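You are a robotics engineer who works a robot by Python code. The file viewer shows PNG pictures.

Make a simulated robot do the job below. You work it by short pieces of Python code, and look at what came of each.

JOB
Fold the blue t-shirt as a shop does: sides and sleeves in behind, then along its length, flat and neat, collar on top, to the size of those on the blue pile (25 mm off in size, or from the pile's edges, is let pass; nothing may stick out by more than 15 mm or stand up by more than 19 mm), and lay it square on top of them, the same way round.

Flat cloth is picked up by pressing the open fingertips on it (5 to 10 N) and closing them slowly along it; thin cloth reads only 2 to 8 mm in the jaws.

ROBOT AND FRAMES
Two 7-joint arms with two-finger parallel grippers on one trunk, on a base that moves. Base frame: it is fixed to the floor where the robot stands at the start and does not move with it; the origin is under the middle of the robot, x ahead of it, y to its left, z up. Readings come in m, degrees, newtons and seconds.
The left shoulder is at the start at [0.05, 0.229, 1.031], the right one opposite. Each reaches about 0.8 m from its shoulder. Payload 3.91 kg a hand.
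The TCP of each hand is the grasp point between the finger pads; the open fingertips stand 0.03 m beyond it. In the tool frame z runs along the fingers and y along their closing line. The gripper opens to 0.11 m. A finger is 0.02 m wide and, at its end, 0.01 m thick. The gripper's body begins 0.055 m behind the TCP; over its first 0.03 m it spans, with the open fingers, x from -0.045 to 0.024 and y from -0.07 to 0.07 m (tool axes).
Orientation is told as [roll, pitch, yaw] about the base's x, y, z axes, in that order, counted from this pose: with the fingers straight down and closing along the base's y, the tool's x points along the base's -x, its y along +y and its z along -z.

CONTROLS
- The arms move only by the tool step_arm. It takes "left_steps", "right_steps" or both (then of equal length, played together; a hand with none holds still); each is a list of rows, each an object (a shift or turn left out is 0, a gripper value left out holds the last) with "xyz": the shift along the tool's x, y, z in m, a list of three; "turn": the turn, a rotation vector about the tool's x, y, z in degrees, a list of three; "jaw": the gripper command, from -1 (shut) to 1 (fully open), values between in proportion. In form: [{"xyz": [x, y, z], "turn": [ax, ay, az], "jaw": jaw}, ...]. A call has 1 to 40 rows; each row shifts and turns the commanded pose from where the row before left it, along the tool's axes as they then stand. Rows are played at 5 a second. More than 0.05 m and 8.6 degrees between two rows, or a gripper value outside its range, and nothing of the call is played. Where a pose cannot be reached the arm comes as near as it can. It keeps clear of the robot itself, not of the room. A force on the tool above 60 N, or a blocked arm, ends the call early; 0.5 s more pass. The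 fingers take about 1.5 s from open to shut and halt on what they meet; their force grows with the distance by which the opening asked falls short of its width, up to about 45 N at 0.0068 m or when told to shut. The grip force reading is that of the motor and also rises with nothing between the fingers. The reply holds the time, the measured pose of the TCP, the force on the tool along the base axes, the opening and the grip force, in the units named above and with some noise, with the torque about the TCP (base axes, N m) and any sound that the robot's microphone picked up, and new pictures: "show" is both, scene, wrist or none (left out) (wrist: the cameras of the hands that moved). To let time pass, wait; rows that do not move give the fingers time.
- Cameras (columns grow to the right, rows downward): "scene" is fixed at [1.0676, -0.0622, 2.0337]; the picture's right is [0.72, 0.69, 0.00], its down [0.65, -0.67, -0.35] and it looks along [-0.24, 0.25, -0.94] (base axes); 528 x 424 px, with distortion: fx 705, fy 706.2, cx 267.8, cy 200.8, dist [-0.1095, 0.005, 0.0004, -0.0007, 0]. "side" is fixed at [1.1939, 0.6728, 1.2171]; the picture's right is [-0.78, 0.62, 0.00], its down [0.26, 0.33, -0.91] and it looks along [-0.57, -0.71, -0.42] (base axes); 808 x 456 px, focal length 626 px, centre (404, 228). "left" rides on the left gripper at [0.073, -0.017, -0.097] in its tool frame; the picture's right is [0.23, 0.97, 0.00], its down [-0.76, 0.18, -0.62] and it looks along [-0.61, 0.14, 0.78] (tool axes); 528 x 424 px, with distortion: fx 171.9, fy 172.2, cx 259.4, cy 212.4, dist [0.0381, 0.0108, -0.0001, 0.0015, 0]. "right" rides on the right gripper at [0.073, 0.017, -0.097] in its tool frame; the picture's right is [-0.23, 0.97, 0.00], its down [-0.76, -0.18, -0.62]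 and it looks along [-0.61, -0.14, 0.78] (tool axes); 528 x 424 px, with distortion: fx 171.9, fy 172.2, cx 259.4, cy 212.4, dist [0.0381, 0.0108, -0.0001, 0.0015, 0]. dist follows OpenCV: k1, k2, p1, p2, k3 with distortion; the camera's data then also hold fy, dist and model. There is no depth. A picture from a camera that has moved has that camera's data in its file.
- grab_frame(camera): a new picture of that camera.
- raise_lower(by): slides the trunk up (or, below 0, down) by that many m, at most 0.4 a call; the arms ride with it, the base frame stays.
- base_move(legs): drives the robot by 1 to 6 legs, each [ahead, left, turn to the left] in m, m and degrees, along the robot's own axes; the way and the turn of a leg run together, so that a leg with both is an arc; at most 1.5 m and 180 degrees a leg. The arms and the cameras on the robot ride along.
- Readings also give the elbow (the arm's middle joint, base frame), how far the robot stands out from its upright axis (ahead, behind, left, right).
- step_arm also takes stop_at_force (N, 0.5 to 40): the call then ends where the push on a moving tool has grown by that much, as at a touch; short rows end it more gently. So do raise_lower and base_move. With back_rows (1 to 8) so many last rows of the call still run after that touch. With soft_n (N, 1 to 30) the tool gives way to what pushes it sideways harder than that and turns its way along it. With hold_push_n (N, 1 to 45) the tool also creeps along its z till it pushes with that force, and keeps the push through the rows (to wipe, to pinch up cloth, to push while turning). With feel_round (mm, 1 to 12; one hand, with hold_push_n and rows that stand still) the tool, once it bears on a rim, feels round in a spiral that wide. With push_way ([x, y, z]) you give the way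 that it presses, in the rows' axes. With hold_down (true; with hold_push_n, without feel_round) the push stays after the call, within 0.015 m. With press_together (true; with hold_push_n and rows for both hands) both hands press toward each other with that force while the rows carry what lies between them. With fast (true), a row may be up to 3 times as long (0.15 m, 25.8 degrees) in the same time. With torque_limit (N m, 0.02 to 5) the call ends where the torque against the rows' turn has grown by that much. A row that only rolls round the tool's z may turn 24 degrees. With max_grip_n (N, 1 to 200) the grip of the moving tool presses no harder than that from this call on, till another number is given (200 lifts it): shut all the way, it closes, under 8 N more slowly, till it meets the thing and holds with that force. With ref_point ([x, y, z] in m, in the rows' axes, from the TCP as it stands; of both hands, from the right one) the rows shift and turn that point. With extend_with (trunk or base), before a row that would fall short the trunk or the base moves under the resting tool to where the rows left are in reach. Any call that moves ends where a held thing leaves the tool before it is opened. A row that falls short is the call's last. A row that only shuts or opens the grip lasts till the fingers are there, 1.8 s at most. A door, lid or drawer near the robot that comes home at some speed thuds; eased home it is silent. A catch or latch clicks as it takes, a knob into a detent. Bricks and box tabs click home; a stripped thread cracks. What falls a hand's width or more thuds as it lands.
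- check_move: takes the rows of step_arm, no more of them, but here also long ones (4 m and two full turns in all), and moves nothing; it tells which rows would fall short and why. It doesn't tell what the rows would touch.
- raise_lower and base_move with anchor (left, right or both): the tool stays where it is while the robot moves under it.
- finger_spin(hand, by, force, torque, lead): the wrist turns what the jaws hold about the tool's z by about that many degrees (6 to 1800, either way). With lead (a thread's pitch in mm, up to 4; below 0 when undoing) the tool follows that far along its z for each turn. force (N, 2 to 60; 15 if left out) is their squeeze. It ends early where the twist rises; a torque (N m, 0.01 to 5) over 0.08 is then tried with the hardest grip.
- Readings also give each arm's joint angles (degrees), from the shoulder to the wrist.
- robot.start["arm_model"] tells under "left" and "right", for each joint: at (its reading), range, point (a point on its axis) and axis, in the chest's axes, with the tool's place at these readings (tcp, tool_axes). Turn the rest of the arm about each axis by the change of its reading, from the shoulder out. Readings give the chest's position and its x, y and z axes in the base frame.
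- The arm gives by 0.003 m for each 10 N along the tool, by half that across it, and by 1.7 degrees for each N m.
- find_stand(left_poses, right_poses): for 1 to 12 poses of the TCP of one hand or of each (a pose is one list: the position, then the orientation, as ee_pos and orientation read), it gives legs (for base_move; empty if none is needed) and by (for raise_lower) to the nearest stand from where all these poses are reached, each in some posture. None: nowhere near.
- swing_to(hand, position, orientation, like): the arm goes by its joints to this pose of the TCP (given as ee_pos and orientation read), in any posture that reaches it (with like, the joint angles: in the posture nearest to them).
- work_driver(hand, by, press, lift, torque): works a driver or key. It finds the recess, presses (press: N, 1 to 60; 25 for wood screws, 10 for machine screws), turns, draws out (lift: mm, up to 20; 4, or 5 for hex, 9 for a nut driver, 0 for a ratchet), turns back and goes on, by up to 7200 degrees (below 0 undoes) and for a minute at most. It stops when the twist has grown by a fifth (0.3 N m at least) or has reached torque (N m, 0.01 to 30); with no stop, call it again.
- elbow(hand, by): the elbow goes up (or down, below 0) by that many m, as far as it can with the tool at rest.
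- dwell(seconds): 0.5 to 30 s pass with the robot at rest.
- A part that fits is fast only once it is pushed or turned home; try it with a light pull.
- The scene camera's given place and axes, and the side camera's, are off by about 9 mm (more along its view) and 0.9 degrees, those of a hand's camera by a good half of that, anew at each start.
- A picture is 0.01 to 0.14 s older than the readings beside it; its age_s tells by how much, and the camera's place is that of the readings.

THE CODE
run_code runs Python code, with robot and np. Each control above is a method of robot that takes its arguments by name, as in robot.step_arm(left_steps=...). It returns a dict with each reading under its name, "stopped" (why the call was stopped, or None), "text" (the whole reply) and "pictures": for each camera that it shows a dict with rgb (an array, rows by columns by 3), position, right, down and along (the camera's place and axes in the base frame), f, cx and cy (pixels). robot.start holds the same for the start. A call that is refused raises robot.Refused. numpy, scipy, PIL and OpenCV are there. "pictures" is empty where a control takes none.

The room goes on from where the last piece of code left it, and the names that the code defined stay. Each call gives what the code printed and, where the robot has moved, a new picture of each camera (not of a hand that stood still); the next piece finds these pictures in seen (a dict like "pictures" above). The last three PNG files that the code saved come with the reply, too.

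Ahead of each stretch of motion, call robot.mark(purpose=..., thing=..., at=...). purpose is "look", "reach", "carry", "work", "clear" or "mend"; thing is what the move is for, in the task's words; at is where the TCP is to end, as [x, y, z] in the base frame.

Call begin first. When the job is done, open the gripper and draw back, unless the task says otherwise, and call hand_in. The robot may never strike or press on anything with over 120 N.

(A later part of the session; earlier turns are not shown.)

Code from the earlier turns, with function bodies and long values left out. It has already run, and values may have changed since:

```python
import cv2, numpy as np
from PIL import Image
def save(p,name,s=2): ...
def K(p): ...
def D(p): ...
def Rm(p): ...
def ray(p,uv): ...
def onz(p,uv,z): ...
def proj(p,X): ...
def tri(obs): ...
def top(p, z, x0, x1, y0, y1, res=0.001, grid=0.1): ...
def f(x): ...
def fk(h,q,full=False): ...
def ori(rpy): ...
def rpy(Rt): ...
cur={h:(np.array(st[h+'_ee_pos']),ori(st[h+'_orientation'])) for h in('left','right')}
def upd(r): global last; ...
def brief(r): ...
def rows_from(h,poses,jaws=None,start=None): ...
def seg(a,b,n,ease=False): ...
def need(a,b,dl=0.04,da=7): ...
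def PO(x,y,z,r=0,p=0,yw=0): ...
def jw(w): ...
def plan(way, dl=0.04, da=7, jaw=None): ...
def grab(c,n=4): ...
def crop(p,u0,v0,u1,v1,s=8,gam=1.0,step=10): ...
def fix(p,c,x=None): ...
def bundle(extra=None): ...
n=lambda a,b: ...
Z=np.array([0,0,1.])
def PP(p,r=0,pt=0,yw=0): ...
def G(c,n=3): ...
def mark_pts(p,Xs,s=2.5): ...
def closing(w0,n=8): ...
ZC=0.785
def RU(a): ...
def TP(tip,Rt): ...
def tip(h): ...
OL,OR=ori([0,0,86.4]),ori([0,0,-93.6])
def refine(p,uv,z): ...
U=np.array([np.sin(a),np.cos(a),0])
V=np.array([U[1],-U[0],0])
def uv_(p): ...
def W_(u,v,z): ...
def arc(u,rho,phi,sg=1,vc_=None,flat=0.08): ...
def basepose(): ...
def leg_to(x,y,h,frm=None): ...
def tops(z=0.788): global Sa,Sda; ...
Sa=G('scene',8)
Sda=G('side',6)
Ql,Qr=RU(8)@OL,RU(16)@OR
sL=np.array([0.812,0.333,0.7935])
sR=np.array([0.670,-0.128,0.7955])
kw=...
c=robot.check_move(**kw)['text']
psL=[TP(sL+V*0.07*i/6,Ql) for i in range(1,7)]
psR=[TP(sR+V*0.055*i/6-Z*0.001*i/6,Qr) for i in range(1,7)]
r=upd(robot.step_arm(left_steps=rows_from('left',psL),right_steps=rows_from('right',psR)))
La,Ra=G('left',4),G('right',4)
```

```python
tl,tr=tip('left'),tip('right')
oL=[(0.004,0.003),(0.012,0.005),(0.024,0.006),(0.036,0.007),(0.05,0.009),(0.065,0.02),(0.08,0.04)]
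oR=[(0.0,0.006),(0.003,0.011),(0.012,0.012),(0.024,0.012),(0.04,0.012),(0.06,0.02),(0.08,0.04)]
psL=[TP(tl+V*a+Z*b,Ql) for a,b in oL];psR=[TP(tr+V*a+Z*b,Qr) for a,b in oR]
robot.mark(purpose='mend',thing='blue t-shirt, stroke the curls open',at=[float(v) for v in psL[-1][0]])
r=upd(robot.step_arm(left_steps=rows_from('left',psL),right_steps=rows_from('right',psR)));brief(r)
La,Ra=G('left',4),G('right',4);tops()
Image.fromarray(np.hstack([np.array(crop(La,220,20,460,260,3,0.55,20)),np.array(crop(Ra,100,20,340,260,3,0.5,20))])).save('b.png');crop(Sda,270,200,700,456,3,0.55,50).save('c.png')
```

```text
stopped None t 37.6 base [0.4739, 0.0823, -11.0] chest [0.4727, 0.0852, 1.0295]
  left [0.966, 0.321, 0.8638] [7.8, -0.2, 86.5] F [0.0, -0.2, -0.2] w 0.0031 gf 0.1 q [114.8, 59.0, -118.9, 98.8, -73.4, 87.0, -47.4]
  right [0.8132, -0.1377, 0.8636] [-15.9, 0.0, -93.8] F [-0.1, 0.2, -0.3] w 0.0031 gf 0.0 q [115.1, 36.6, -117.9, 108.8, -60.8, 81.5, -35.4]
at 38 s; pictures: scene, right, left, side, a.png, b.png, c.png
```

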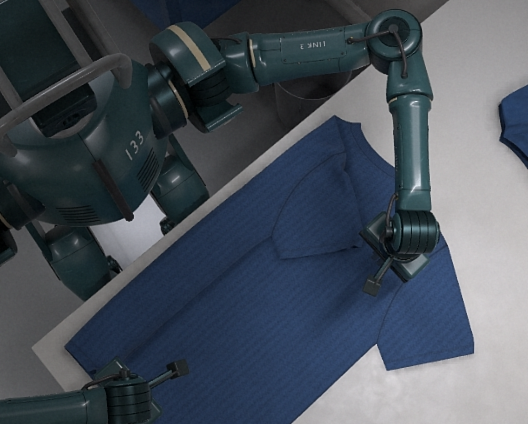

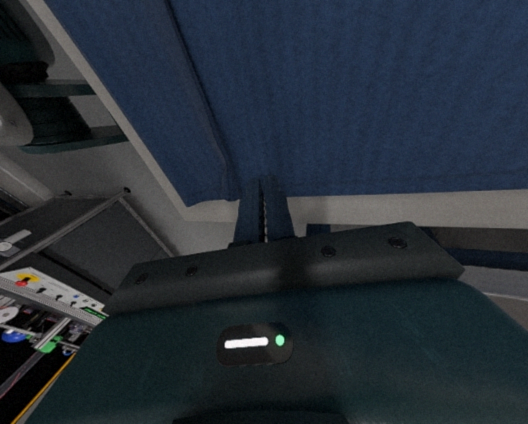

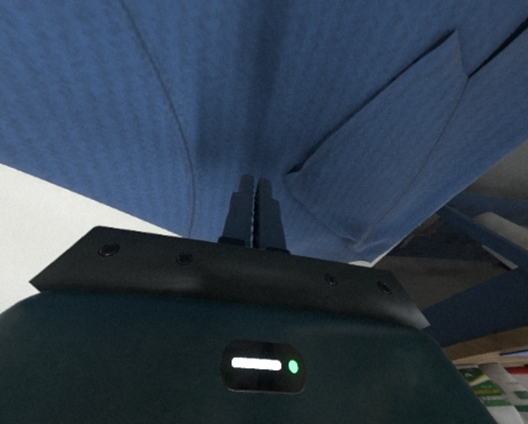

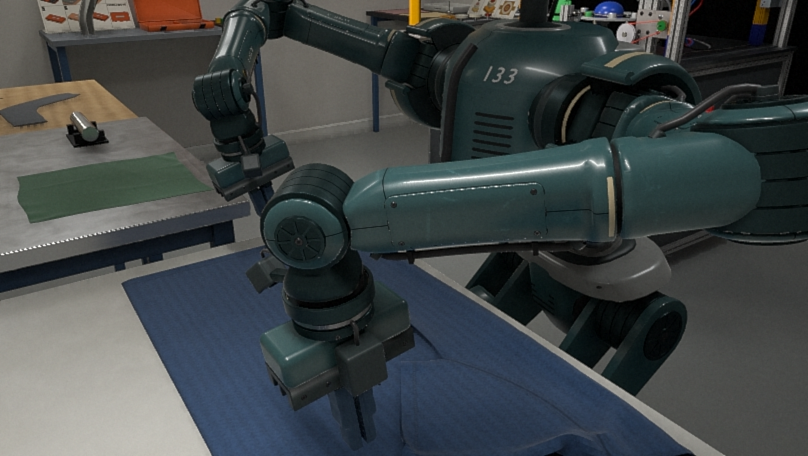

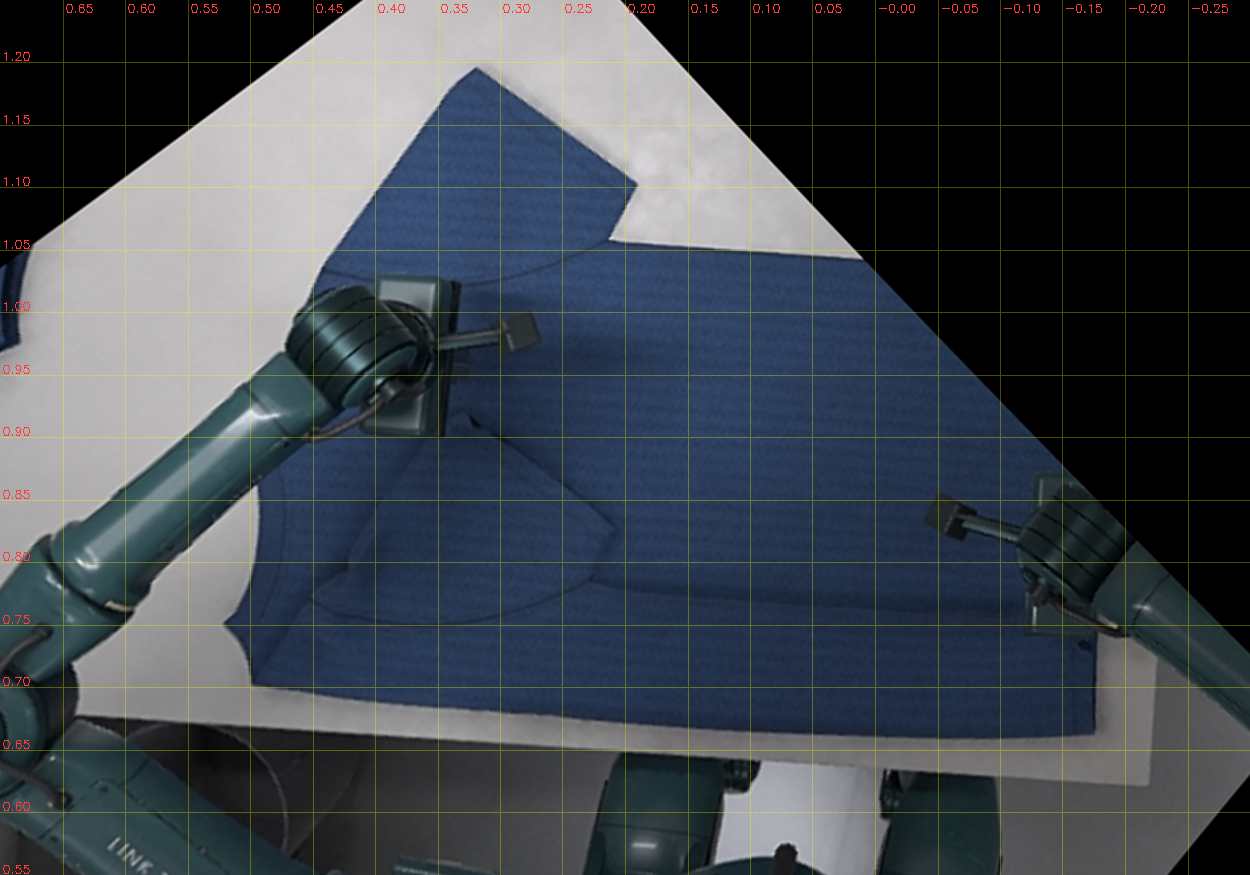

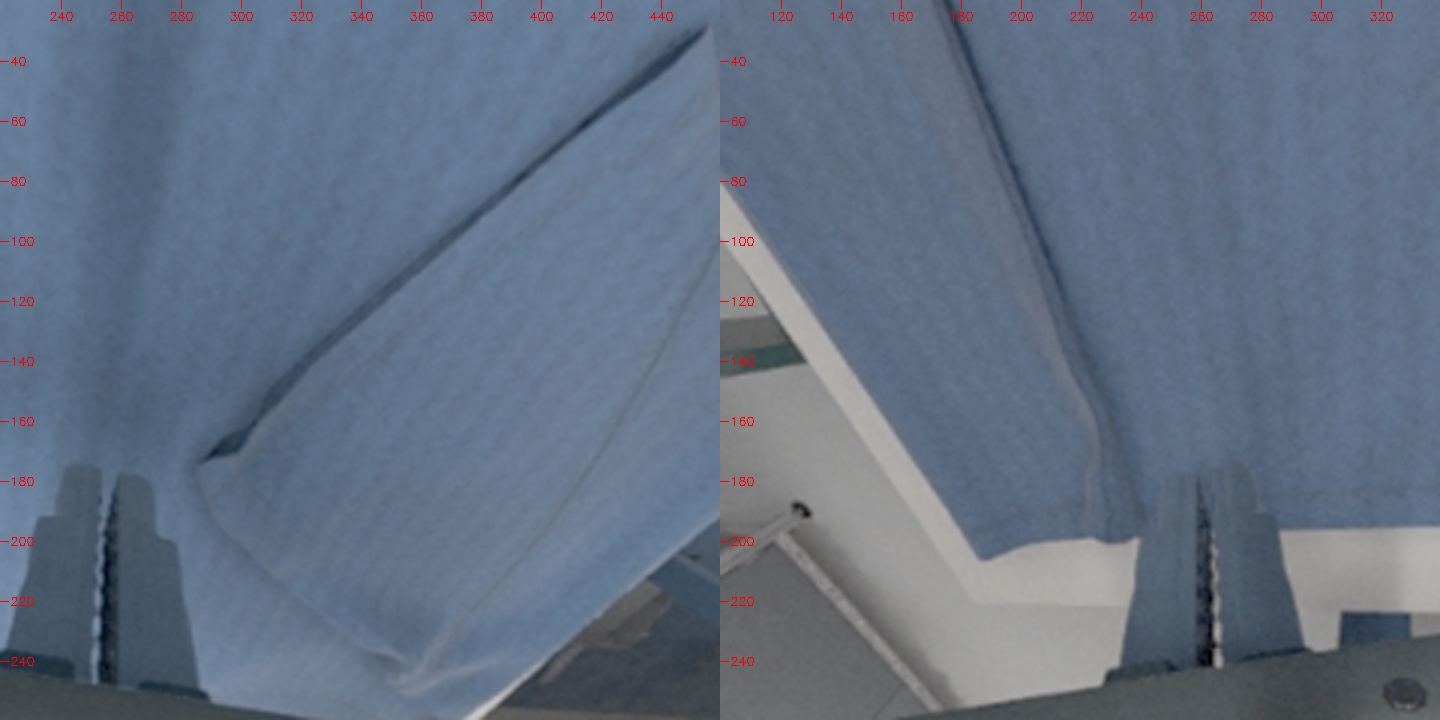

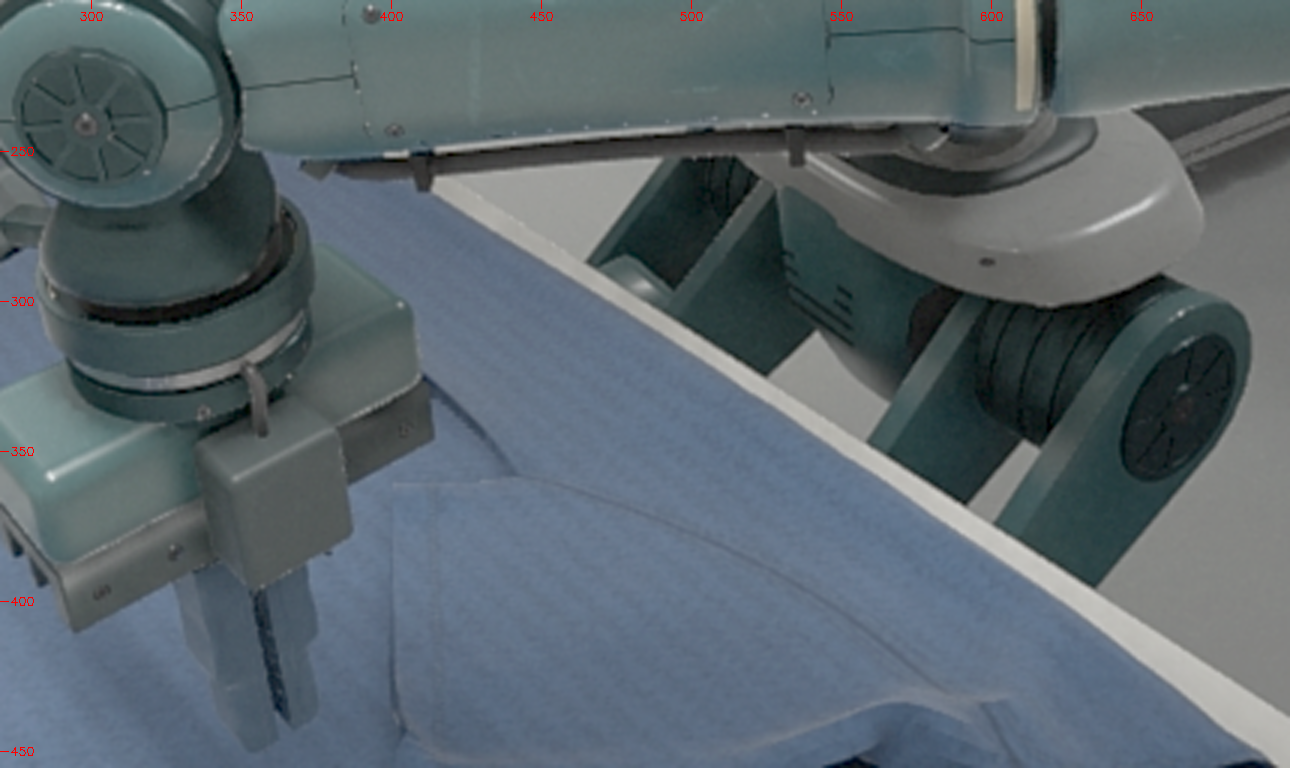

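```python
Sa=G('scene',10);Sda=G('side',8);La=G('left',10)
def enh(p,u0,v0,u1,v1,s,step=10):
    q=dict(p);im=p['rgb'].astype(float);g=im[...,2];sub=g[v0:v1,u0:u1];blue=(im[...,2]-im[...,0])[v0:v1,u0:u1]>15
    lo,hi=np.percentile(sub[blue],[0.3,99.7]);g=np.clip((g-lo)/(hi-lo),0,1)*255
    q['rgb']=np.repeat(g[...,None],3,2).astype(np.uint8);return crop(q,u0,v0,u1,v1,s,1,step)
enh(Sa,280,100,385,215,9).save('a.png');enh(Sda,500,390,700,456,7,20).save('b.png');enh(La,300,200,400,275,10).save('c.png')
```

```text
at 38 s; pictures: a.png, b.png, c.png
```

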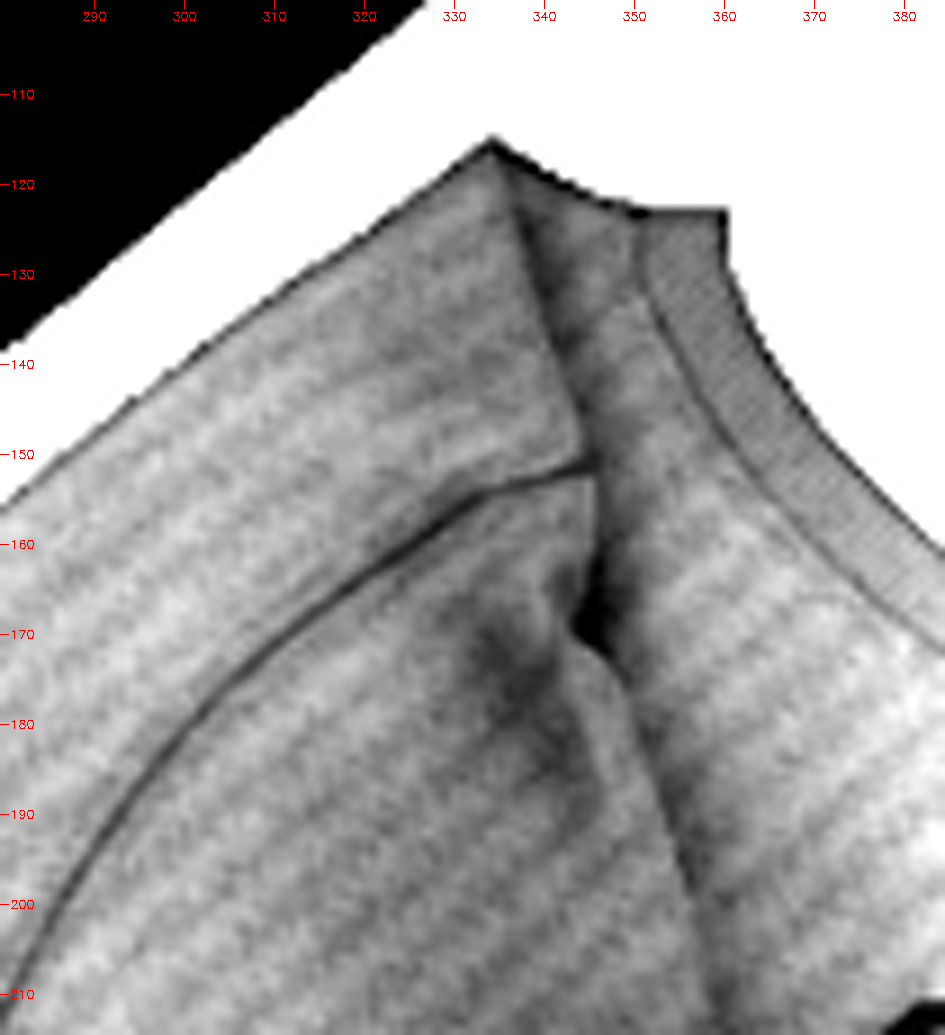

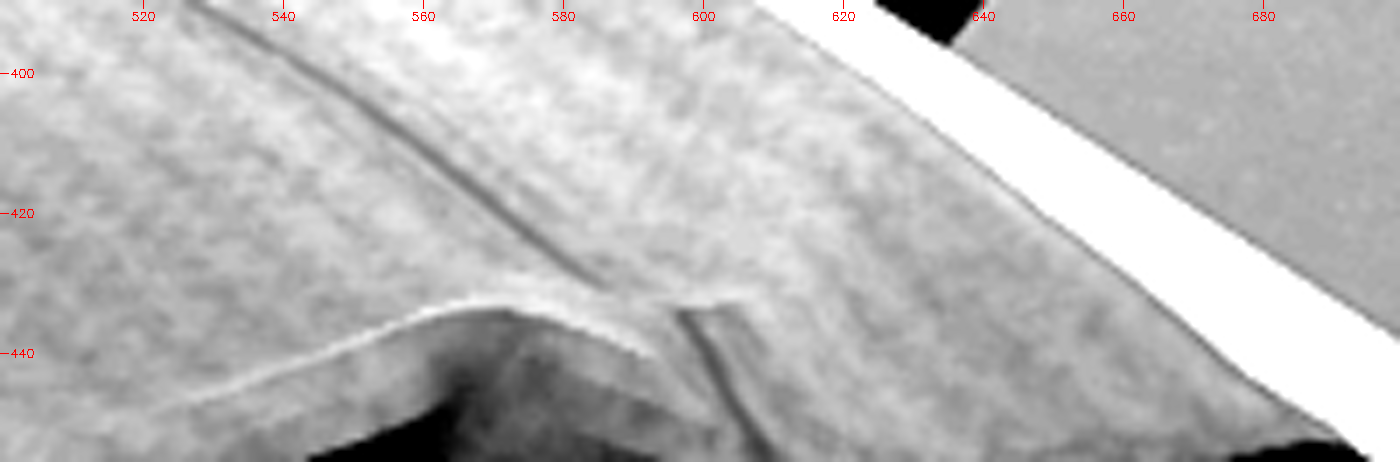

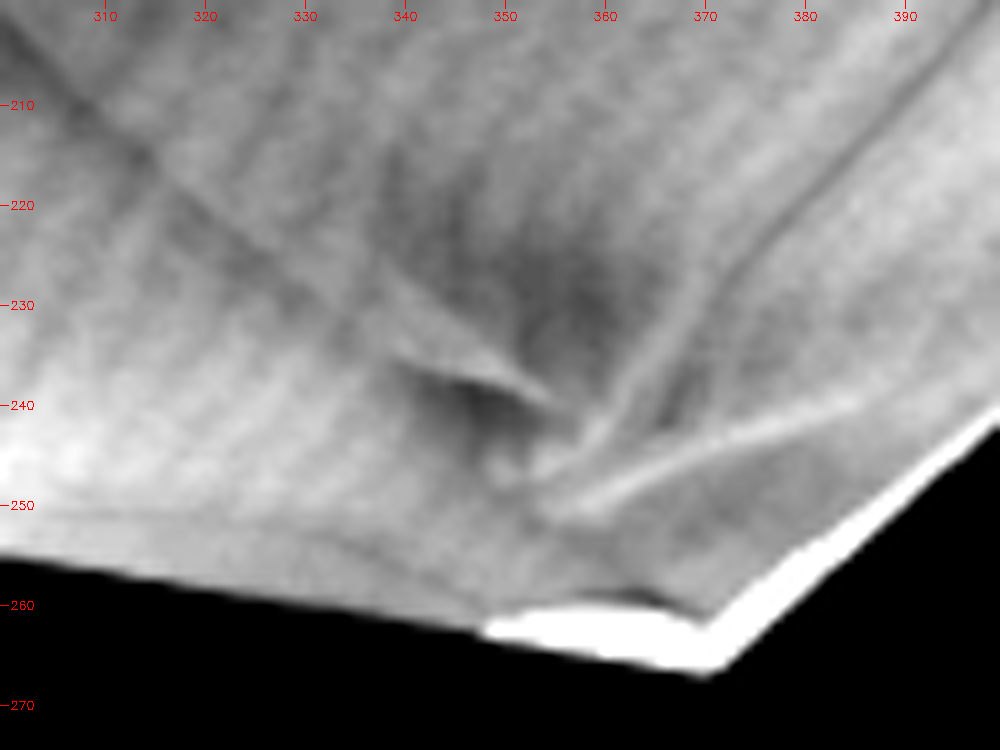

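```python
for n_,o in {'seamcrest':[(Sa,(333,154.3)),(Sda,(597,434)),(La,(366,243.5))],'kink':[(Sa,(342,169)),(Sda,(568,437)),(La,(353,239))],'seamend':[(Sa,(345.5,151.3)),(La,(354,249))],'corner':[(Sa,(334.3,115)),(La,(370,262))],'pit':[(Sa,(272,237)),(Sda,(442,359)),(La,(468,77))],'low':[(Sa,(279,258)),(Sda,(401,361)),(La,(456,29))]}.items(): print(n_,*tri(o))
print(onz(Sa,(474,353),0.7835),onz(Sa,(386,370.5),0.7835),onz(Sda,(121,283),0.7835))
```

```text
seamcrest [0.7646591  0.42656459 0.80198196] [0.0024, 0.0017, 0.0019]
kink [0.7964355  0.4145067  0.80573972] [0.0005, 0.0018, 0.0022]
seamend [0.77324743 0.44928208 0.7966978 ] [0.0016, 0.0016]
corner [0.70311532 0.49835355 0.78758648] [0.0002, 0.0002]
pit [0.78843732 0.22972294 0.78563069] [0.0005, 0.0012, 0.0008]
low [0.82874884 0.20806633 0.78847597] [0.002, 0.0019, 0.0021]
[1.19783578 0.32153576 0.7835    ] [1.10281455 0.190516   0.7835    ] [ 1.02495838 -0.19462272  0.7835    ]
at 38 s; pictures: none, as the robot has not moved
```

```python
tipF=onz(Sa,(474,353),0.7835);hemF=onz(Sda,(121,283),0.7835)
gL=tipF-V*0.026-U*0.002;gR=hemF-V*0.020+U*0.02;gL[2]=gR[2]=ZC
robot.mark(purpose='reach',thing='blue t-shirt, far sleeve and hem corner',at=[float(v) for v in gL+Z*0.06])
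r=upd(robot.base_move(legs=[leg_to(0.493,0.085,-14)]));brief(r)
OL,OR=ori([0,0,86]),ori([0,0,-94])
kw=plan({'left':[TP(gL+Z*0.028,OL)],'right':[TP(gR+Z*0.028,OR)]},0.035,7,{'left':jw(0.03),'right':jw(0.028)})
c=robot.check_move(**kw)['text'];print(c)
if 'every row' in c:
    r=upd(robot.step_arm(**kw));brief(r)
    La,Ra=G('left',4),G('right',4)
    a=np.array(mark_pts(La,[tipF,gL+V*0.015,gL-V*0.015],5))[600:1200,900:1700];b=np.array(mark_pts(Ra,[hemF,gR+V*0.014,gR-V*0.014],5))[600:1200,900:1700]
    Image.fromarray(np.hstack([a,b])).save('a.png')
```

```text
stopped None t 38.6 base [0.4907, 0.0847, -14.1] chest [0.4931, 0.0848, 1.0296]
  left [0.9982, 0.2944, 0.863] [7.8, -0.2, 83.5] F [0.1, 0.0, -0.2] w 0.0031 gf 0.0 q [114.8, 59.0, -118.9, 98.9, -73.5, 86.9, -47.3]
  right [0.821, -0.1558, 0.8633] [-15.9, -0.1, -96.8] F [0.1, -0.1, 0.1] w 0.0031 gf 0.0 q [115.1, 36.7, -117.9, 109.0, -60.9, 81.4, -35.3]
every row is in reach
stopped None t 40.2 base [0.4908, 0.0847, -14.1] chest [0.4928, 0.0848, 1.0299]
  left [1.1715, 0.3212, 0.844] [0.0, 0.1, 85.8] F [-0.1, 0.4, 0.1] w 0.0301 gf 0.1 q [99.8, 38.2, -113.6, 46.9, -72.1, 82.7, -74.2]
  right [1.007, -0.1736, 0.8431] [-0.1, 0.0, -94.2] F [-0.3, 0.1, 0.1] w 0.0281 gf 0.1 q [104.6, 20.2, -115.2, 70.3, -69.7, 76.5, -55.1]
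at 40 s; pictures: scene, right, left, side, a.png
```

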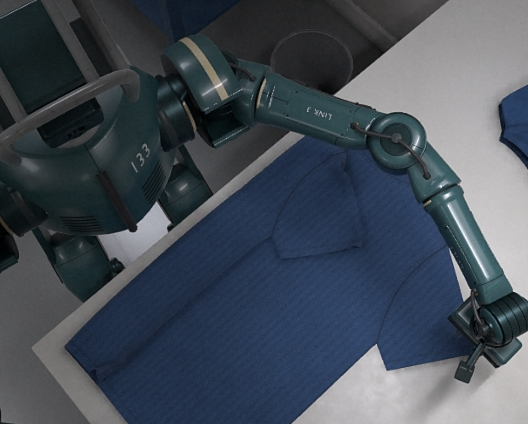

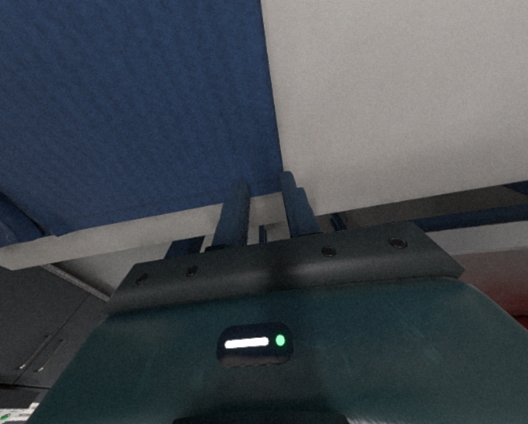

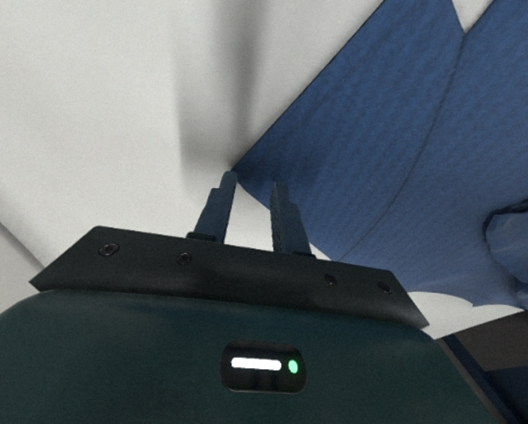

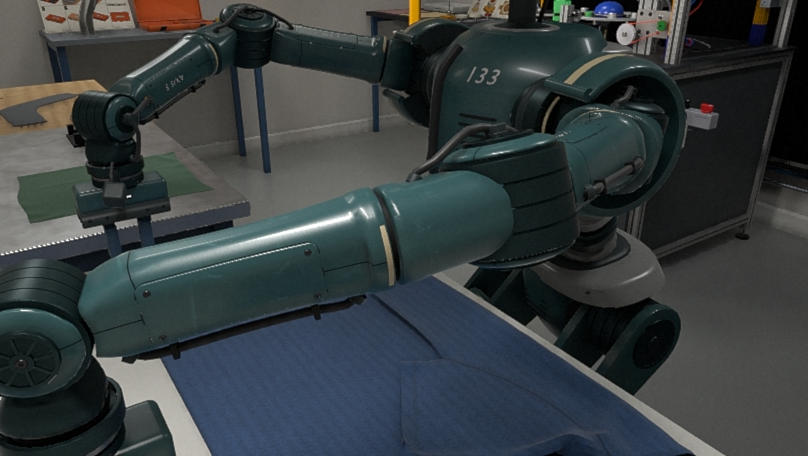

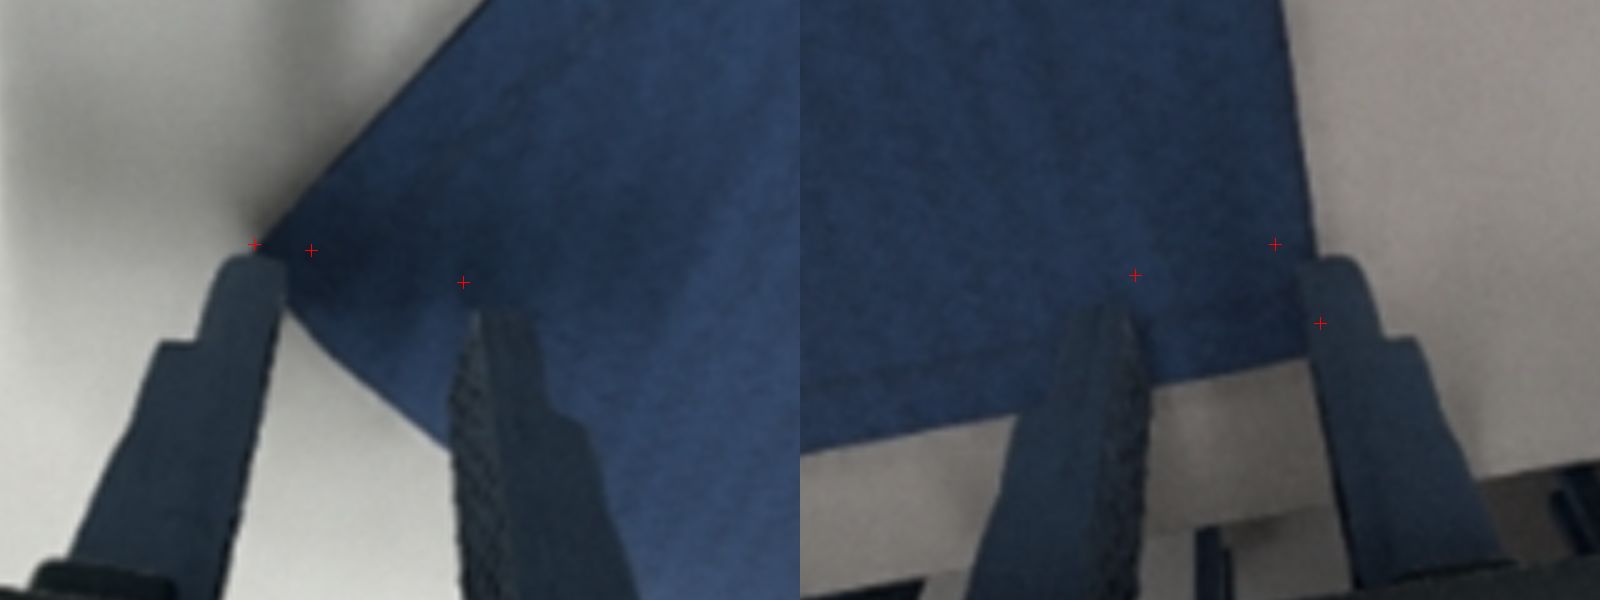

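```python
gR=gR-U*0.004;gL=gL+U*0.002
robot.mark(purpose='reach',thing='blue t-shirt, far sleeve and hem corner',at=[float(v) for v in gL+Z*0.03])
r=upd(robot.step_arm(**plan({'left':[TP(gL+Z*0.010,OL),TP(gL+Z*0.004,OL)],'right':[TP(gR+Z*0.010,OR),TP(gR+Z*0.004,OR)]},0.012,7)))
r=upd(robot.step_arm(left_steps=[{}]*5,right_steps=[{}]*5,hold_push_n=7));brief(r)
def closing2(w0,sg,n=6): return [{'jaw':float(jw(w0*(1-i/n))),'xyz':[0,float(sg*(w0-0.003)/2/n),0]} for i in range(1,n+1)]+[{'jaw':-1.0}]
robot.mark(purpose='work',thing='blue t-shirt, pinch far side',at=[float(v) for v in cur['left'][0]])
r=upd(robot.step_arm(left_steps=closing2(0.03,1),right_steps=closing2(0.028,-1),hold_push_n=7));brief(r)
La,Ra=G('left',4),G('right',4)
Image.fromarray(np.hstack([np.array(crop(La,190,90,340,240,5,0.55,20)),np.array(crop(Ra,190,90,340,240,5,0.5,20))])).save('a.png')
```

```text
stopped None t 42.4 base [0.4908, 0.0847, -14.1] chest [0.4918, 0.0847, 1.0303]
  left [1.172, 0.323, 0.8153] [-0.2, -0.1, 86.4] F [-1.2, 0.9, 8.2] w 0.03 gf 0.1 q [96.6, 38.0, -113.6, 46.3, -72.7, 79.7, -73.9]
  right [1.0058, -0.1771, 0.8163] [0.2, 0.1, -93.8] F [0.0, 0.1, 6.3] w 0.0281 gf 0.1 q [101.9, 20.5, -116.0, 70.4, -71.5, 73.8, -55.5]
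stopped None t 44.1 base [0.4908, 0.0847, -14.1] chest [0.4922, 0.0846, 1.0302]
  left [1.1596, 0.3232, 0.8153] [-0.4, -0.2, 86.4] F [1.8, 0.0, 7.1] w 0.0024 gf 5.6 q [98.1, 41.2, -114.1, 53.2, -74.0, 78.7, -70.5]
  right [0.994, -0.1756, 0.8165] [0.4, -0.1, -93.6] F [1.4, 0.5, 5.8] w 0.0029 gf 12.6 q [103.0, 22.3, -116.4, 74.9, -72.5, 72.9, -53.1]
at 44 s; pictures: scene, right, left, side, a.png
```

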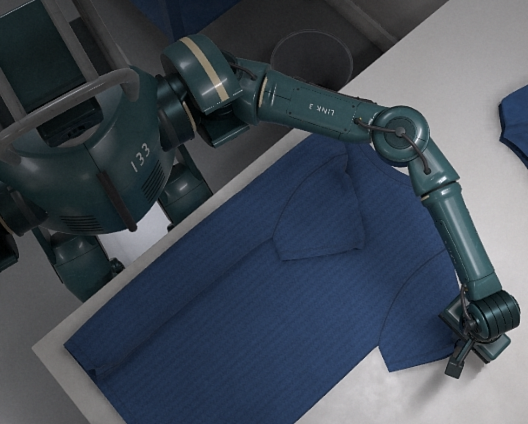

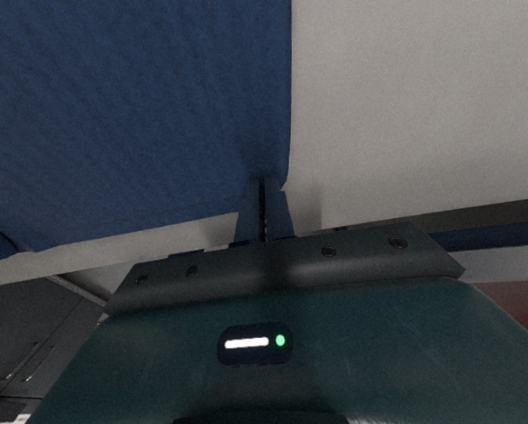

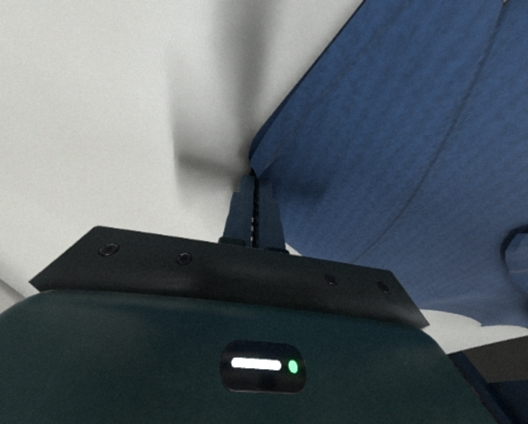

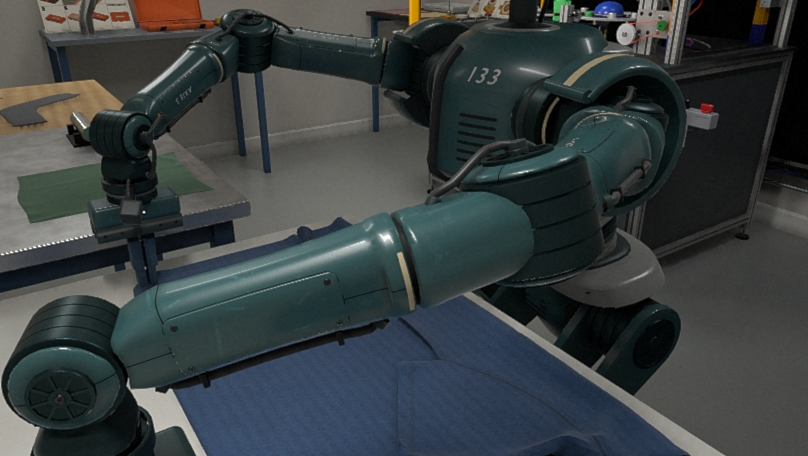

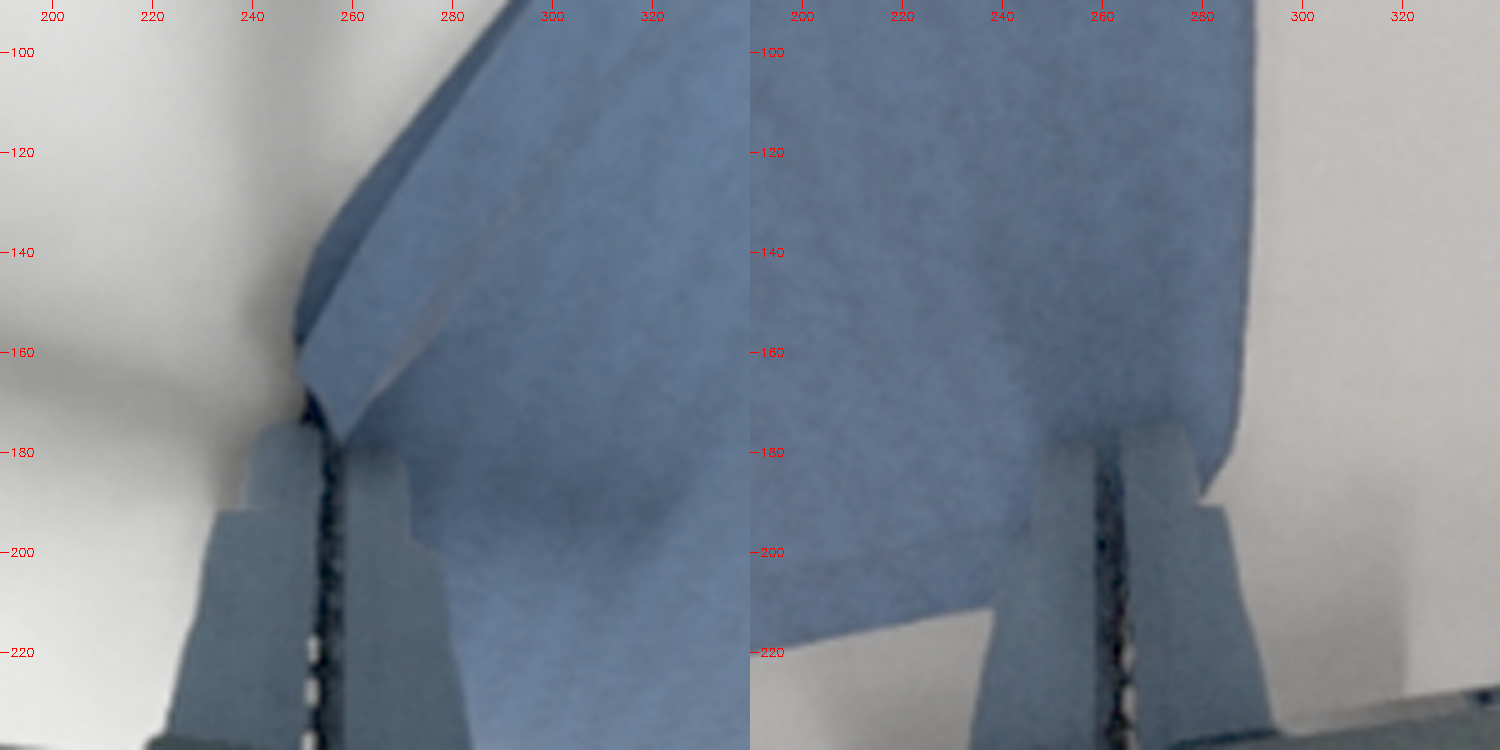

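```python
r=upd(robot.dwell(seconds=0.5));brief(r)
La,Ra=G('left',6),G('right',6);Sda=G('side',6)
Image.fromarray(np.hstack([np.array(enh(La,220,130,300,220,9)),np.array(enh(Ra,220,130,300,220,9))])).save('a.png');crop(Sda,100,200,360,320,5,0.55,20).save('b.png')
```

```text
stopped None t 44.6 base [0.4908, 0.0847, -14.1] chest [0.4922, 0.0847, 1.0302]
  left [1.1596, 0.3232, 0.8153] [-0.4, -0.2, 86.4] F [1.7, 0.0, 7.0] w 0.0024 gf 6.0 q [98.1, 41.3, -114.1, 53.2, -74.0, 78.7, -70.5]
  right [0.994, -0.1756, 0.8164] [0.4, -0.1, -93.7] F [1.4, 0.4, 6.0] w 0.0029 gf 12.1 q [103.0, 22.3, -116.4, 74.9, -72.5, 72.9, -53.1]
at 45 s; pictures: scene, side, a.png, b.png
```

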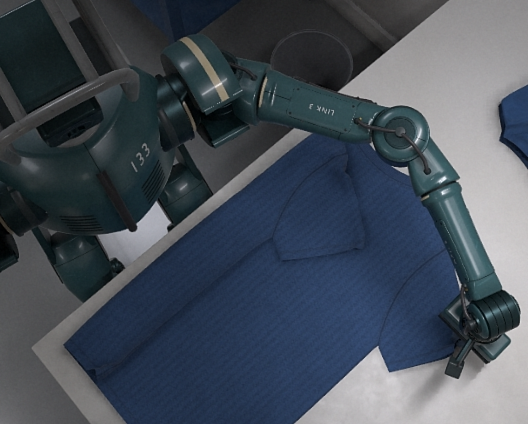

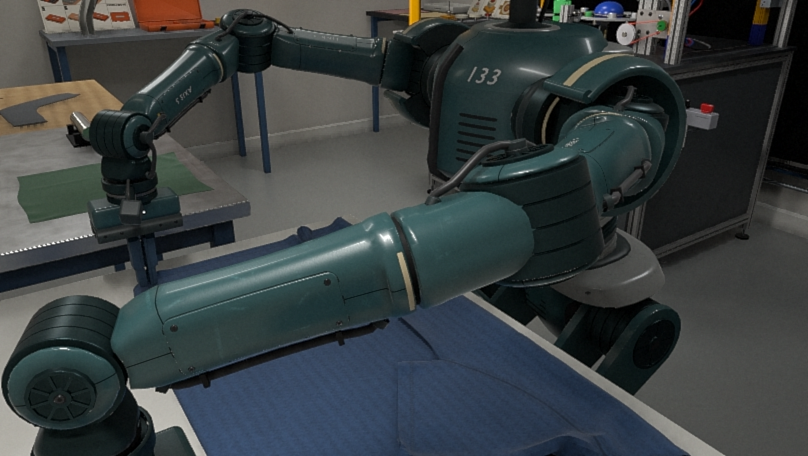

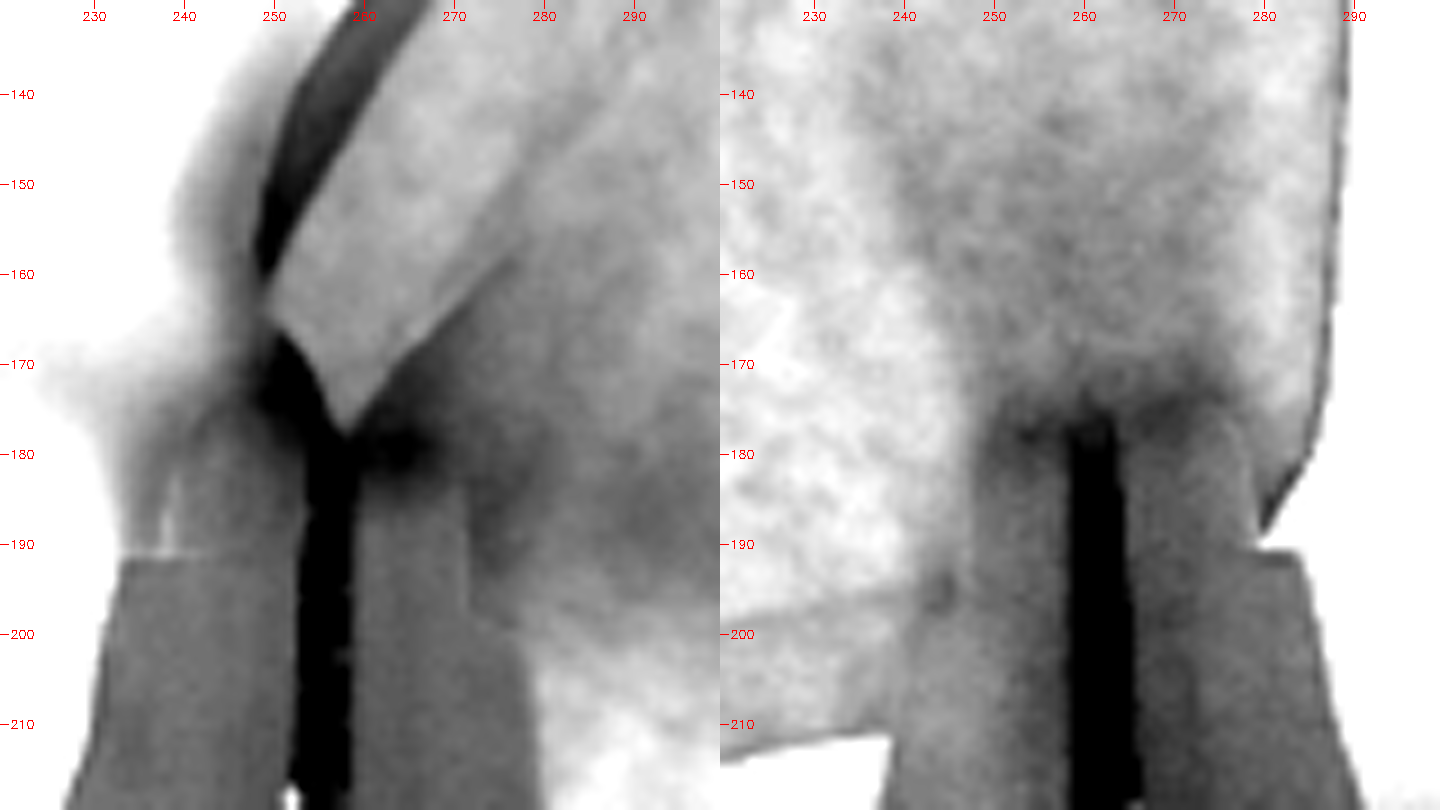

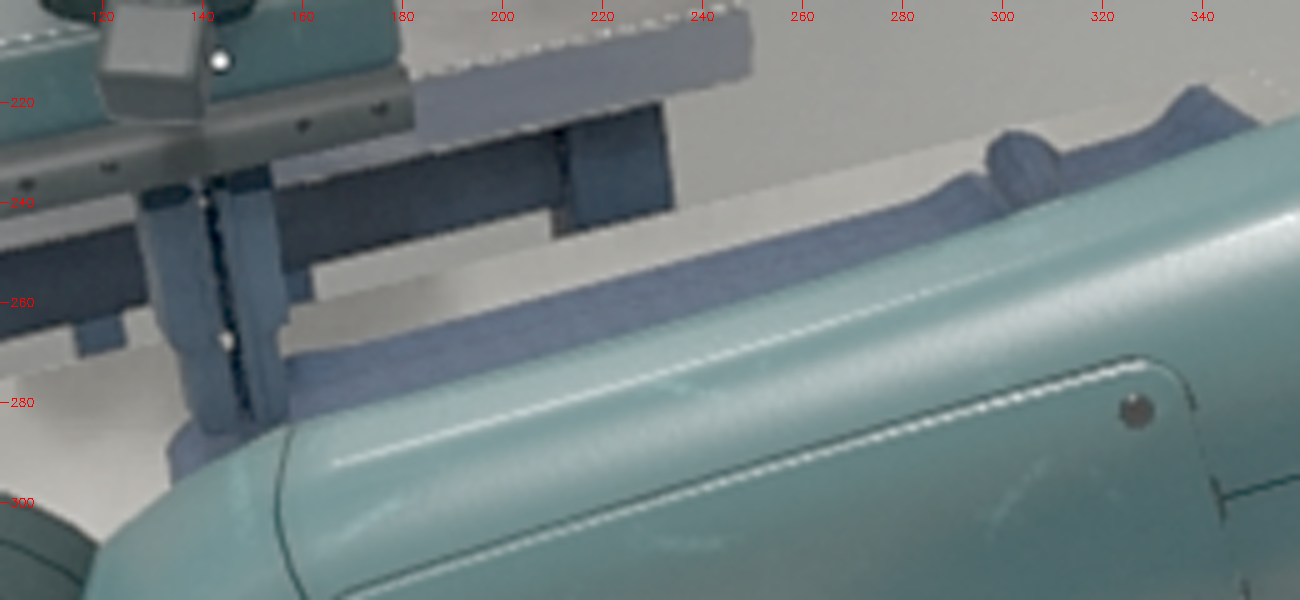

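```python
tr=tip('right');gR2=tr-V*0.008;gR2[2]=ZC
robot.mark(purpose='mend',thing='blue t-shirt, pinch far hem corner again',at=[float(v) for v in gR2+Z*0.03])
ps=[TP(tr+Z*0.008,OR),TP(tr+Z*0.010-V*0.003,OR),TP(gR2+Z*0.011,OR),TP(gR2+Z*0.011,OR),TP(gR2+Z*0.008,OR),TP(gR2+Z*0.004,OR)]
J=[None]+[jw(0.044)]*5
r=upd(robot.step_arm(right_steps=rows_from('right',ps,J),left_steps=[{'jaw':-1.0}]*6));brief(r)
r=upd(robot.step_arm(right_steps=[{}]*5,hold_push_n=7));brief(r)
Ra=G('right',4);La=G('left',4)
Image.fromarray(np.hstack([np.array(crop(La,190,90,340,240,5,0.55,20)),np.array(crop(Ra,190,90,340,240,5,0.5,20))])).save('a.png')
```

```text
stopped None t 46.2 base [0.4908, 0.0847, -14.1] chest [0.4923, 0.0845, 1.0303]
  left [1.1596, 0.3232, 0.8153] [-0.4, -0.2, 86.4] F [1.6, -0.1, 6.8] w 0.0024 gf 5.6 q [98.1, 41.3, -114.1, 53.2, -73.9, 78.7, -70.5]
  right [0.9851, -0.1759, 0.8172] [-0.2, 0.1, -94.0] F [-0.2, -0.1, 4.5] w 0.044 gf 0.1 q [103.4, 23.5, -116.3, 77.2, -72.5, 73.2, -51.9]
stopped None t 47.5 base [0.4908, 0.0847, -14.1] chest [0.492, 0.0846, 1.0302]
  left [1.1595, 0.3233, 0.8153] [-0.4, -0.2, 86.4] F [0.6, -0.2, 7.2] w 0.0024 gf 5.1 q [98.1, 41.2, -114.1, 53.1, -73.9, 78.7, -70.5]
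  right [0.9852, -0.1758, 0.8169] [-0.5, 0.1, -94.0] F [-0.2, -0.5, 6.9] w 0.0438 gf 0.1 q [103.2, 23.4, -116.2, 76.9, -72.3, 73.4, -52.1]
at 48 s; pictures: scene, right, side, a.png
```

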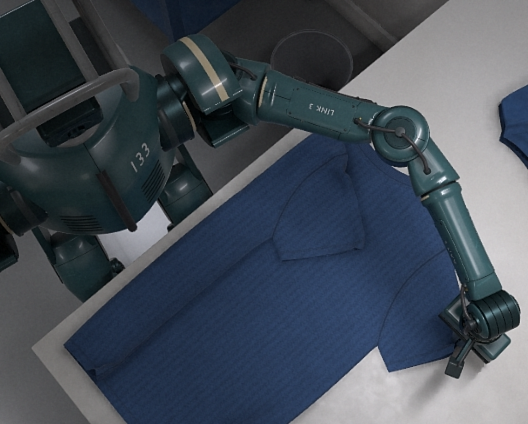

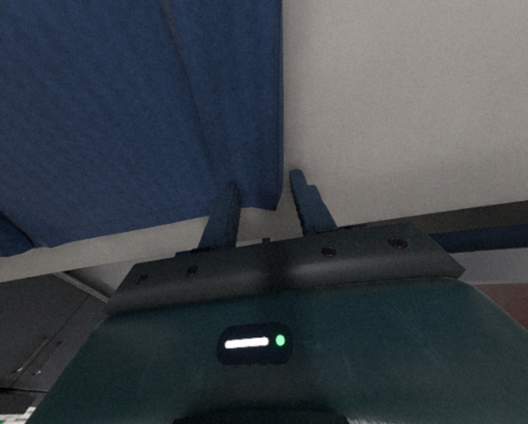

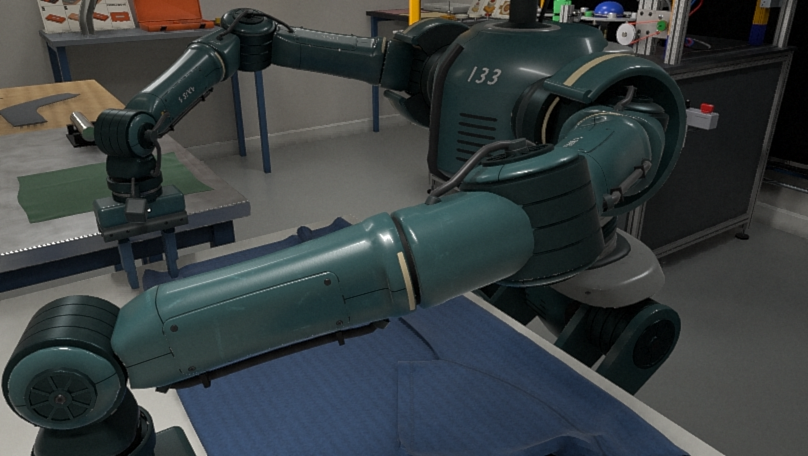

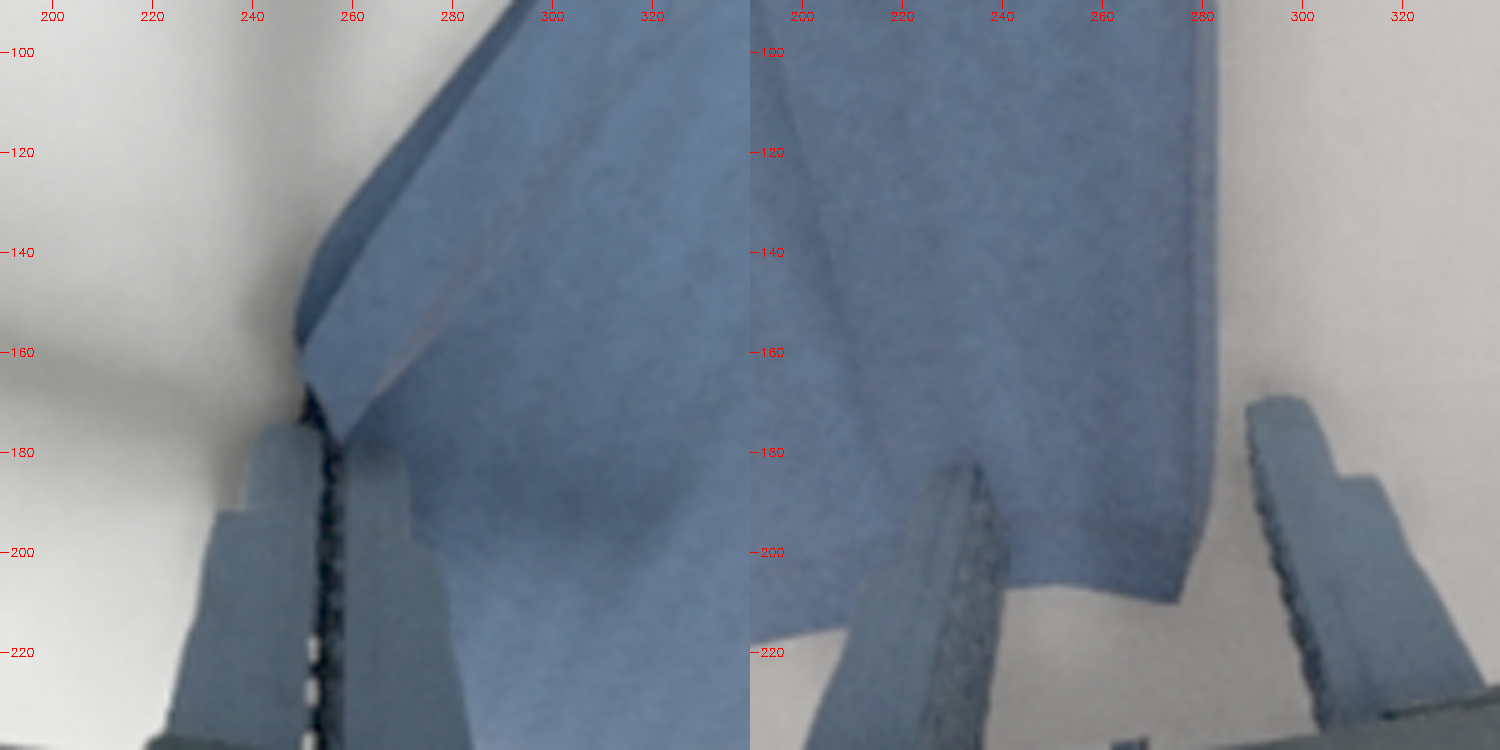

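```python
robot.mark(purpose='work',thing='blue t-shirt, pinch far side',at=[float(v) for v in cur['right'][0]])
rr=closing(0.044,7)
r=upd(robot.step_arm(right_steps=rr,left_steps=[{'jaw':-1.0}]*len(rr),hold_push_n=6,max_grip_n=40));brief(r)
Ra=G('right',4);La=G('left',4)
Image.fromarray(np.hstack([np.array(crop(La,190,90,340,240,5,0.55,20)),np.array(crop(Ra,190,90,340,240,5,0.5,20))])).save('a.png')
```

```text
stopped None t 51.9 base [0.4908, 0.0847, -14.1] chest [0.4922, 0.0846, 1.0302]
  left [1.1594, 0.3235, 0.8154] [-0.3, 0.0, 86.3] F [0.5, -0.1, 5.4] w 0.0017 gf 44.7 q [98.0, 41.4, -113.8, 53.1, -73.9, 78.8, -70.7]
  right [0.9849, -0.1754, 0.817] [-0.2, 0.1, -94.0] F [-0.5, -0.1, 6.5] w 0.0032 gf 45.7 q [103.3, 23.6, -116.1, 77.3, -72.6, 73.2, -51.7]
at 52 s; pictures: scene, right, side, a.png
```

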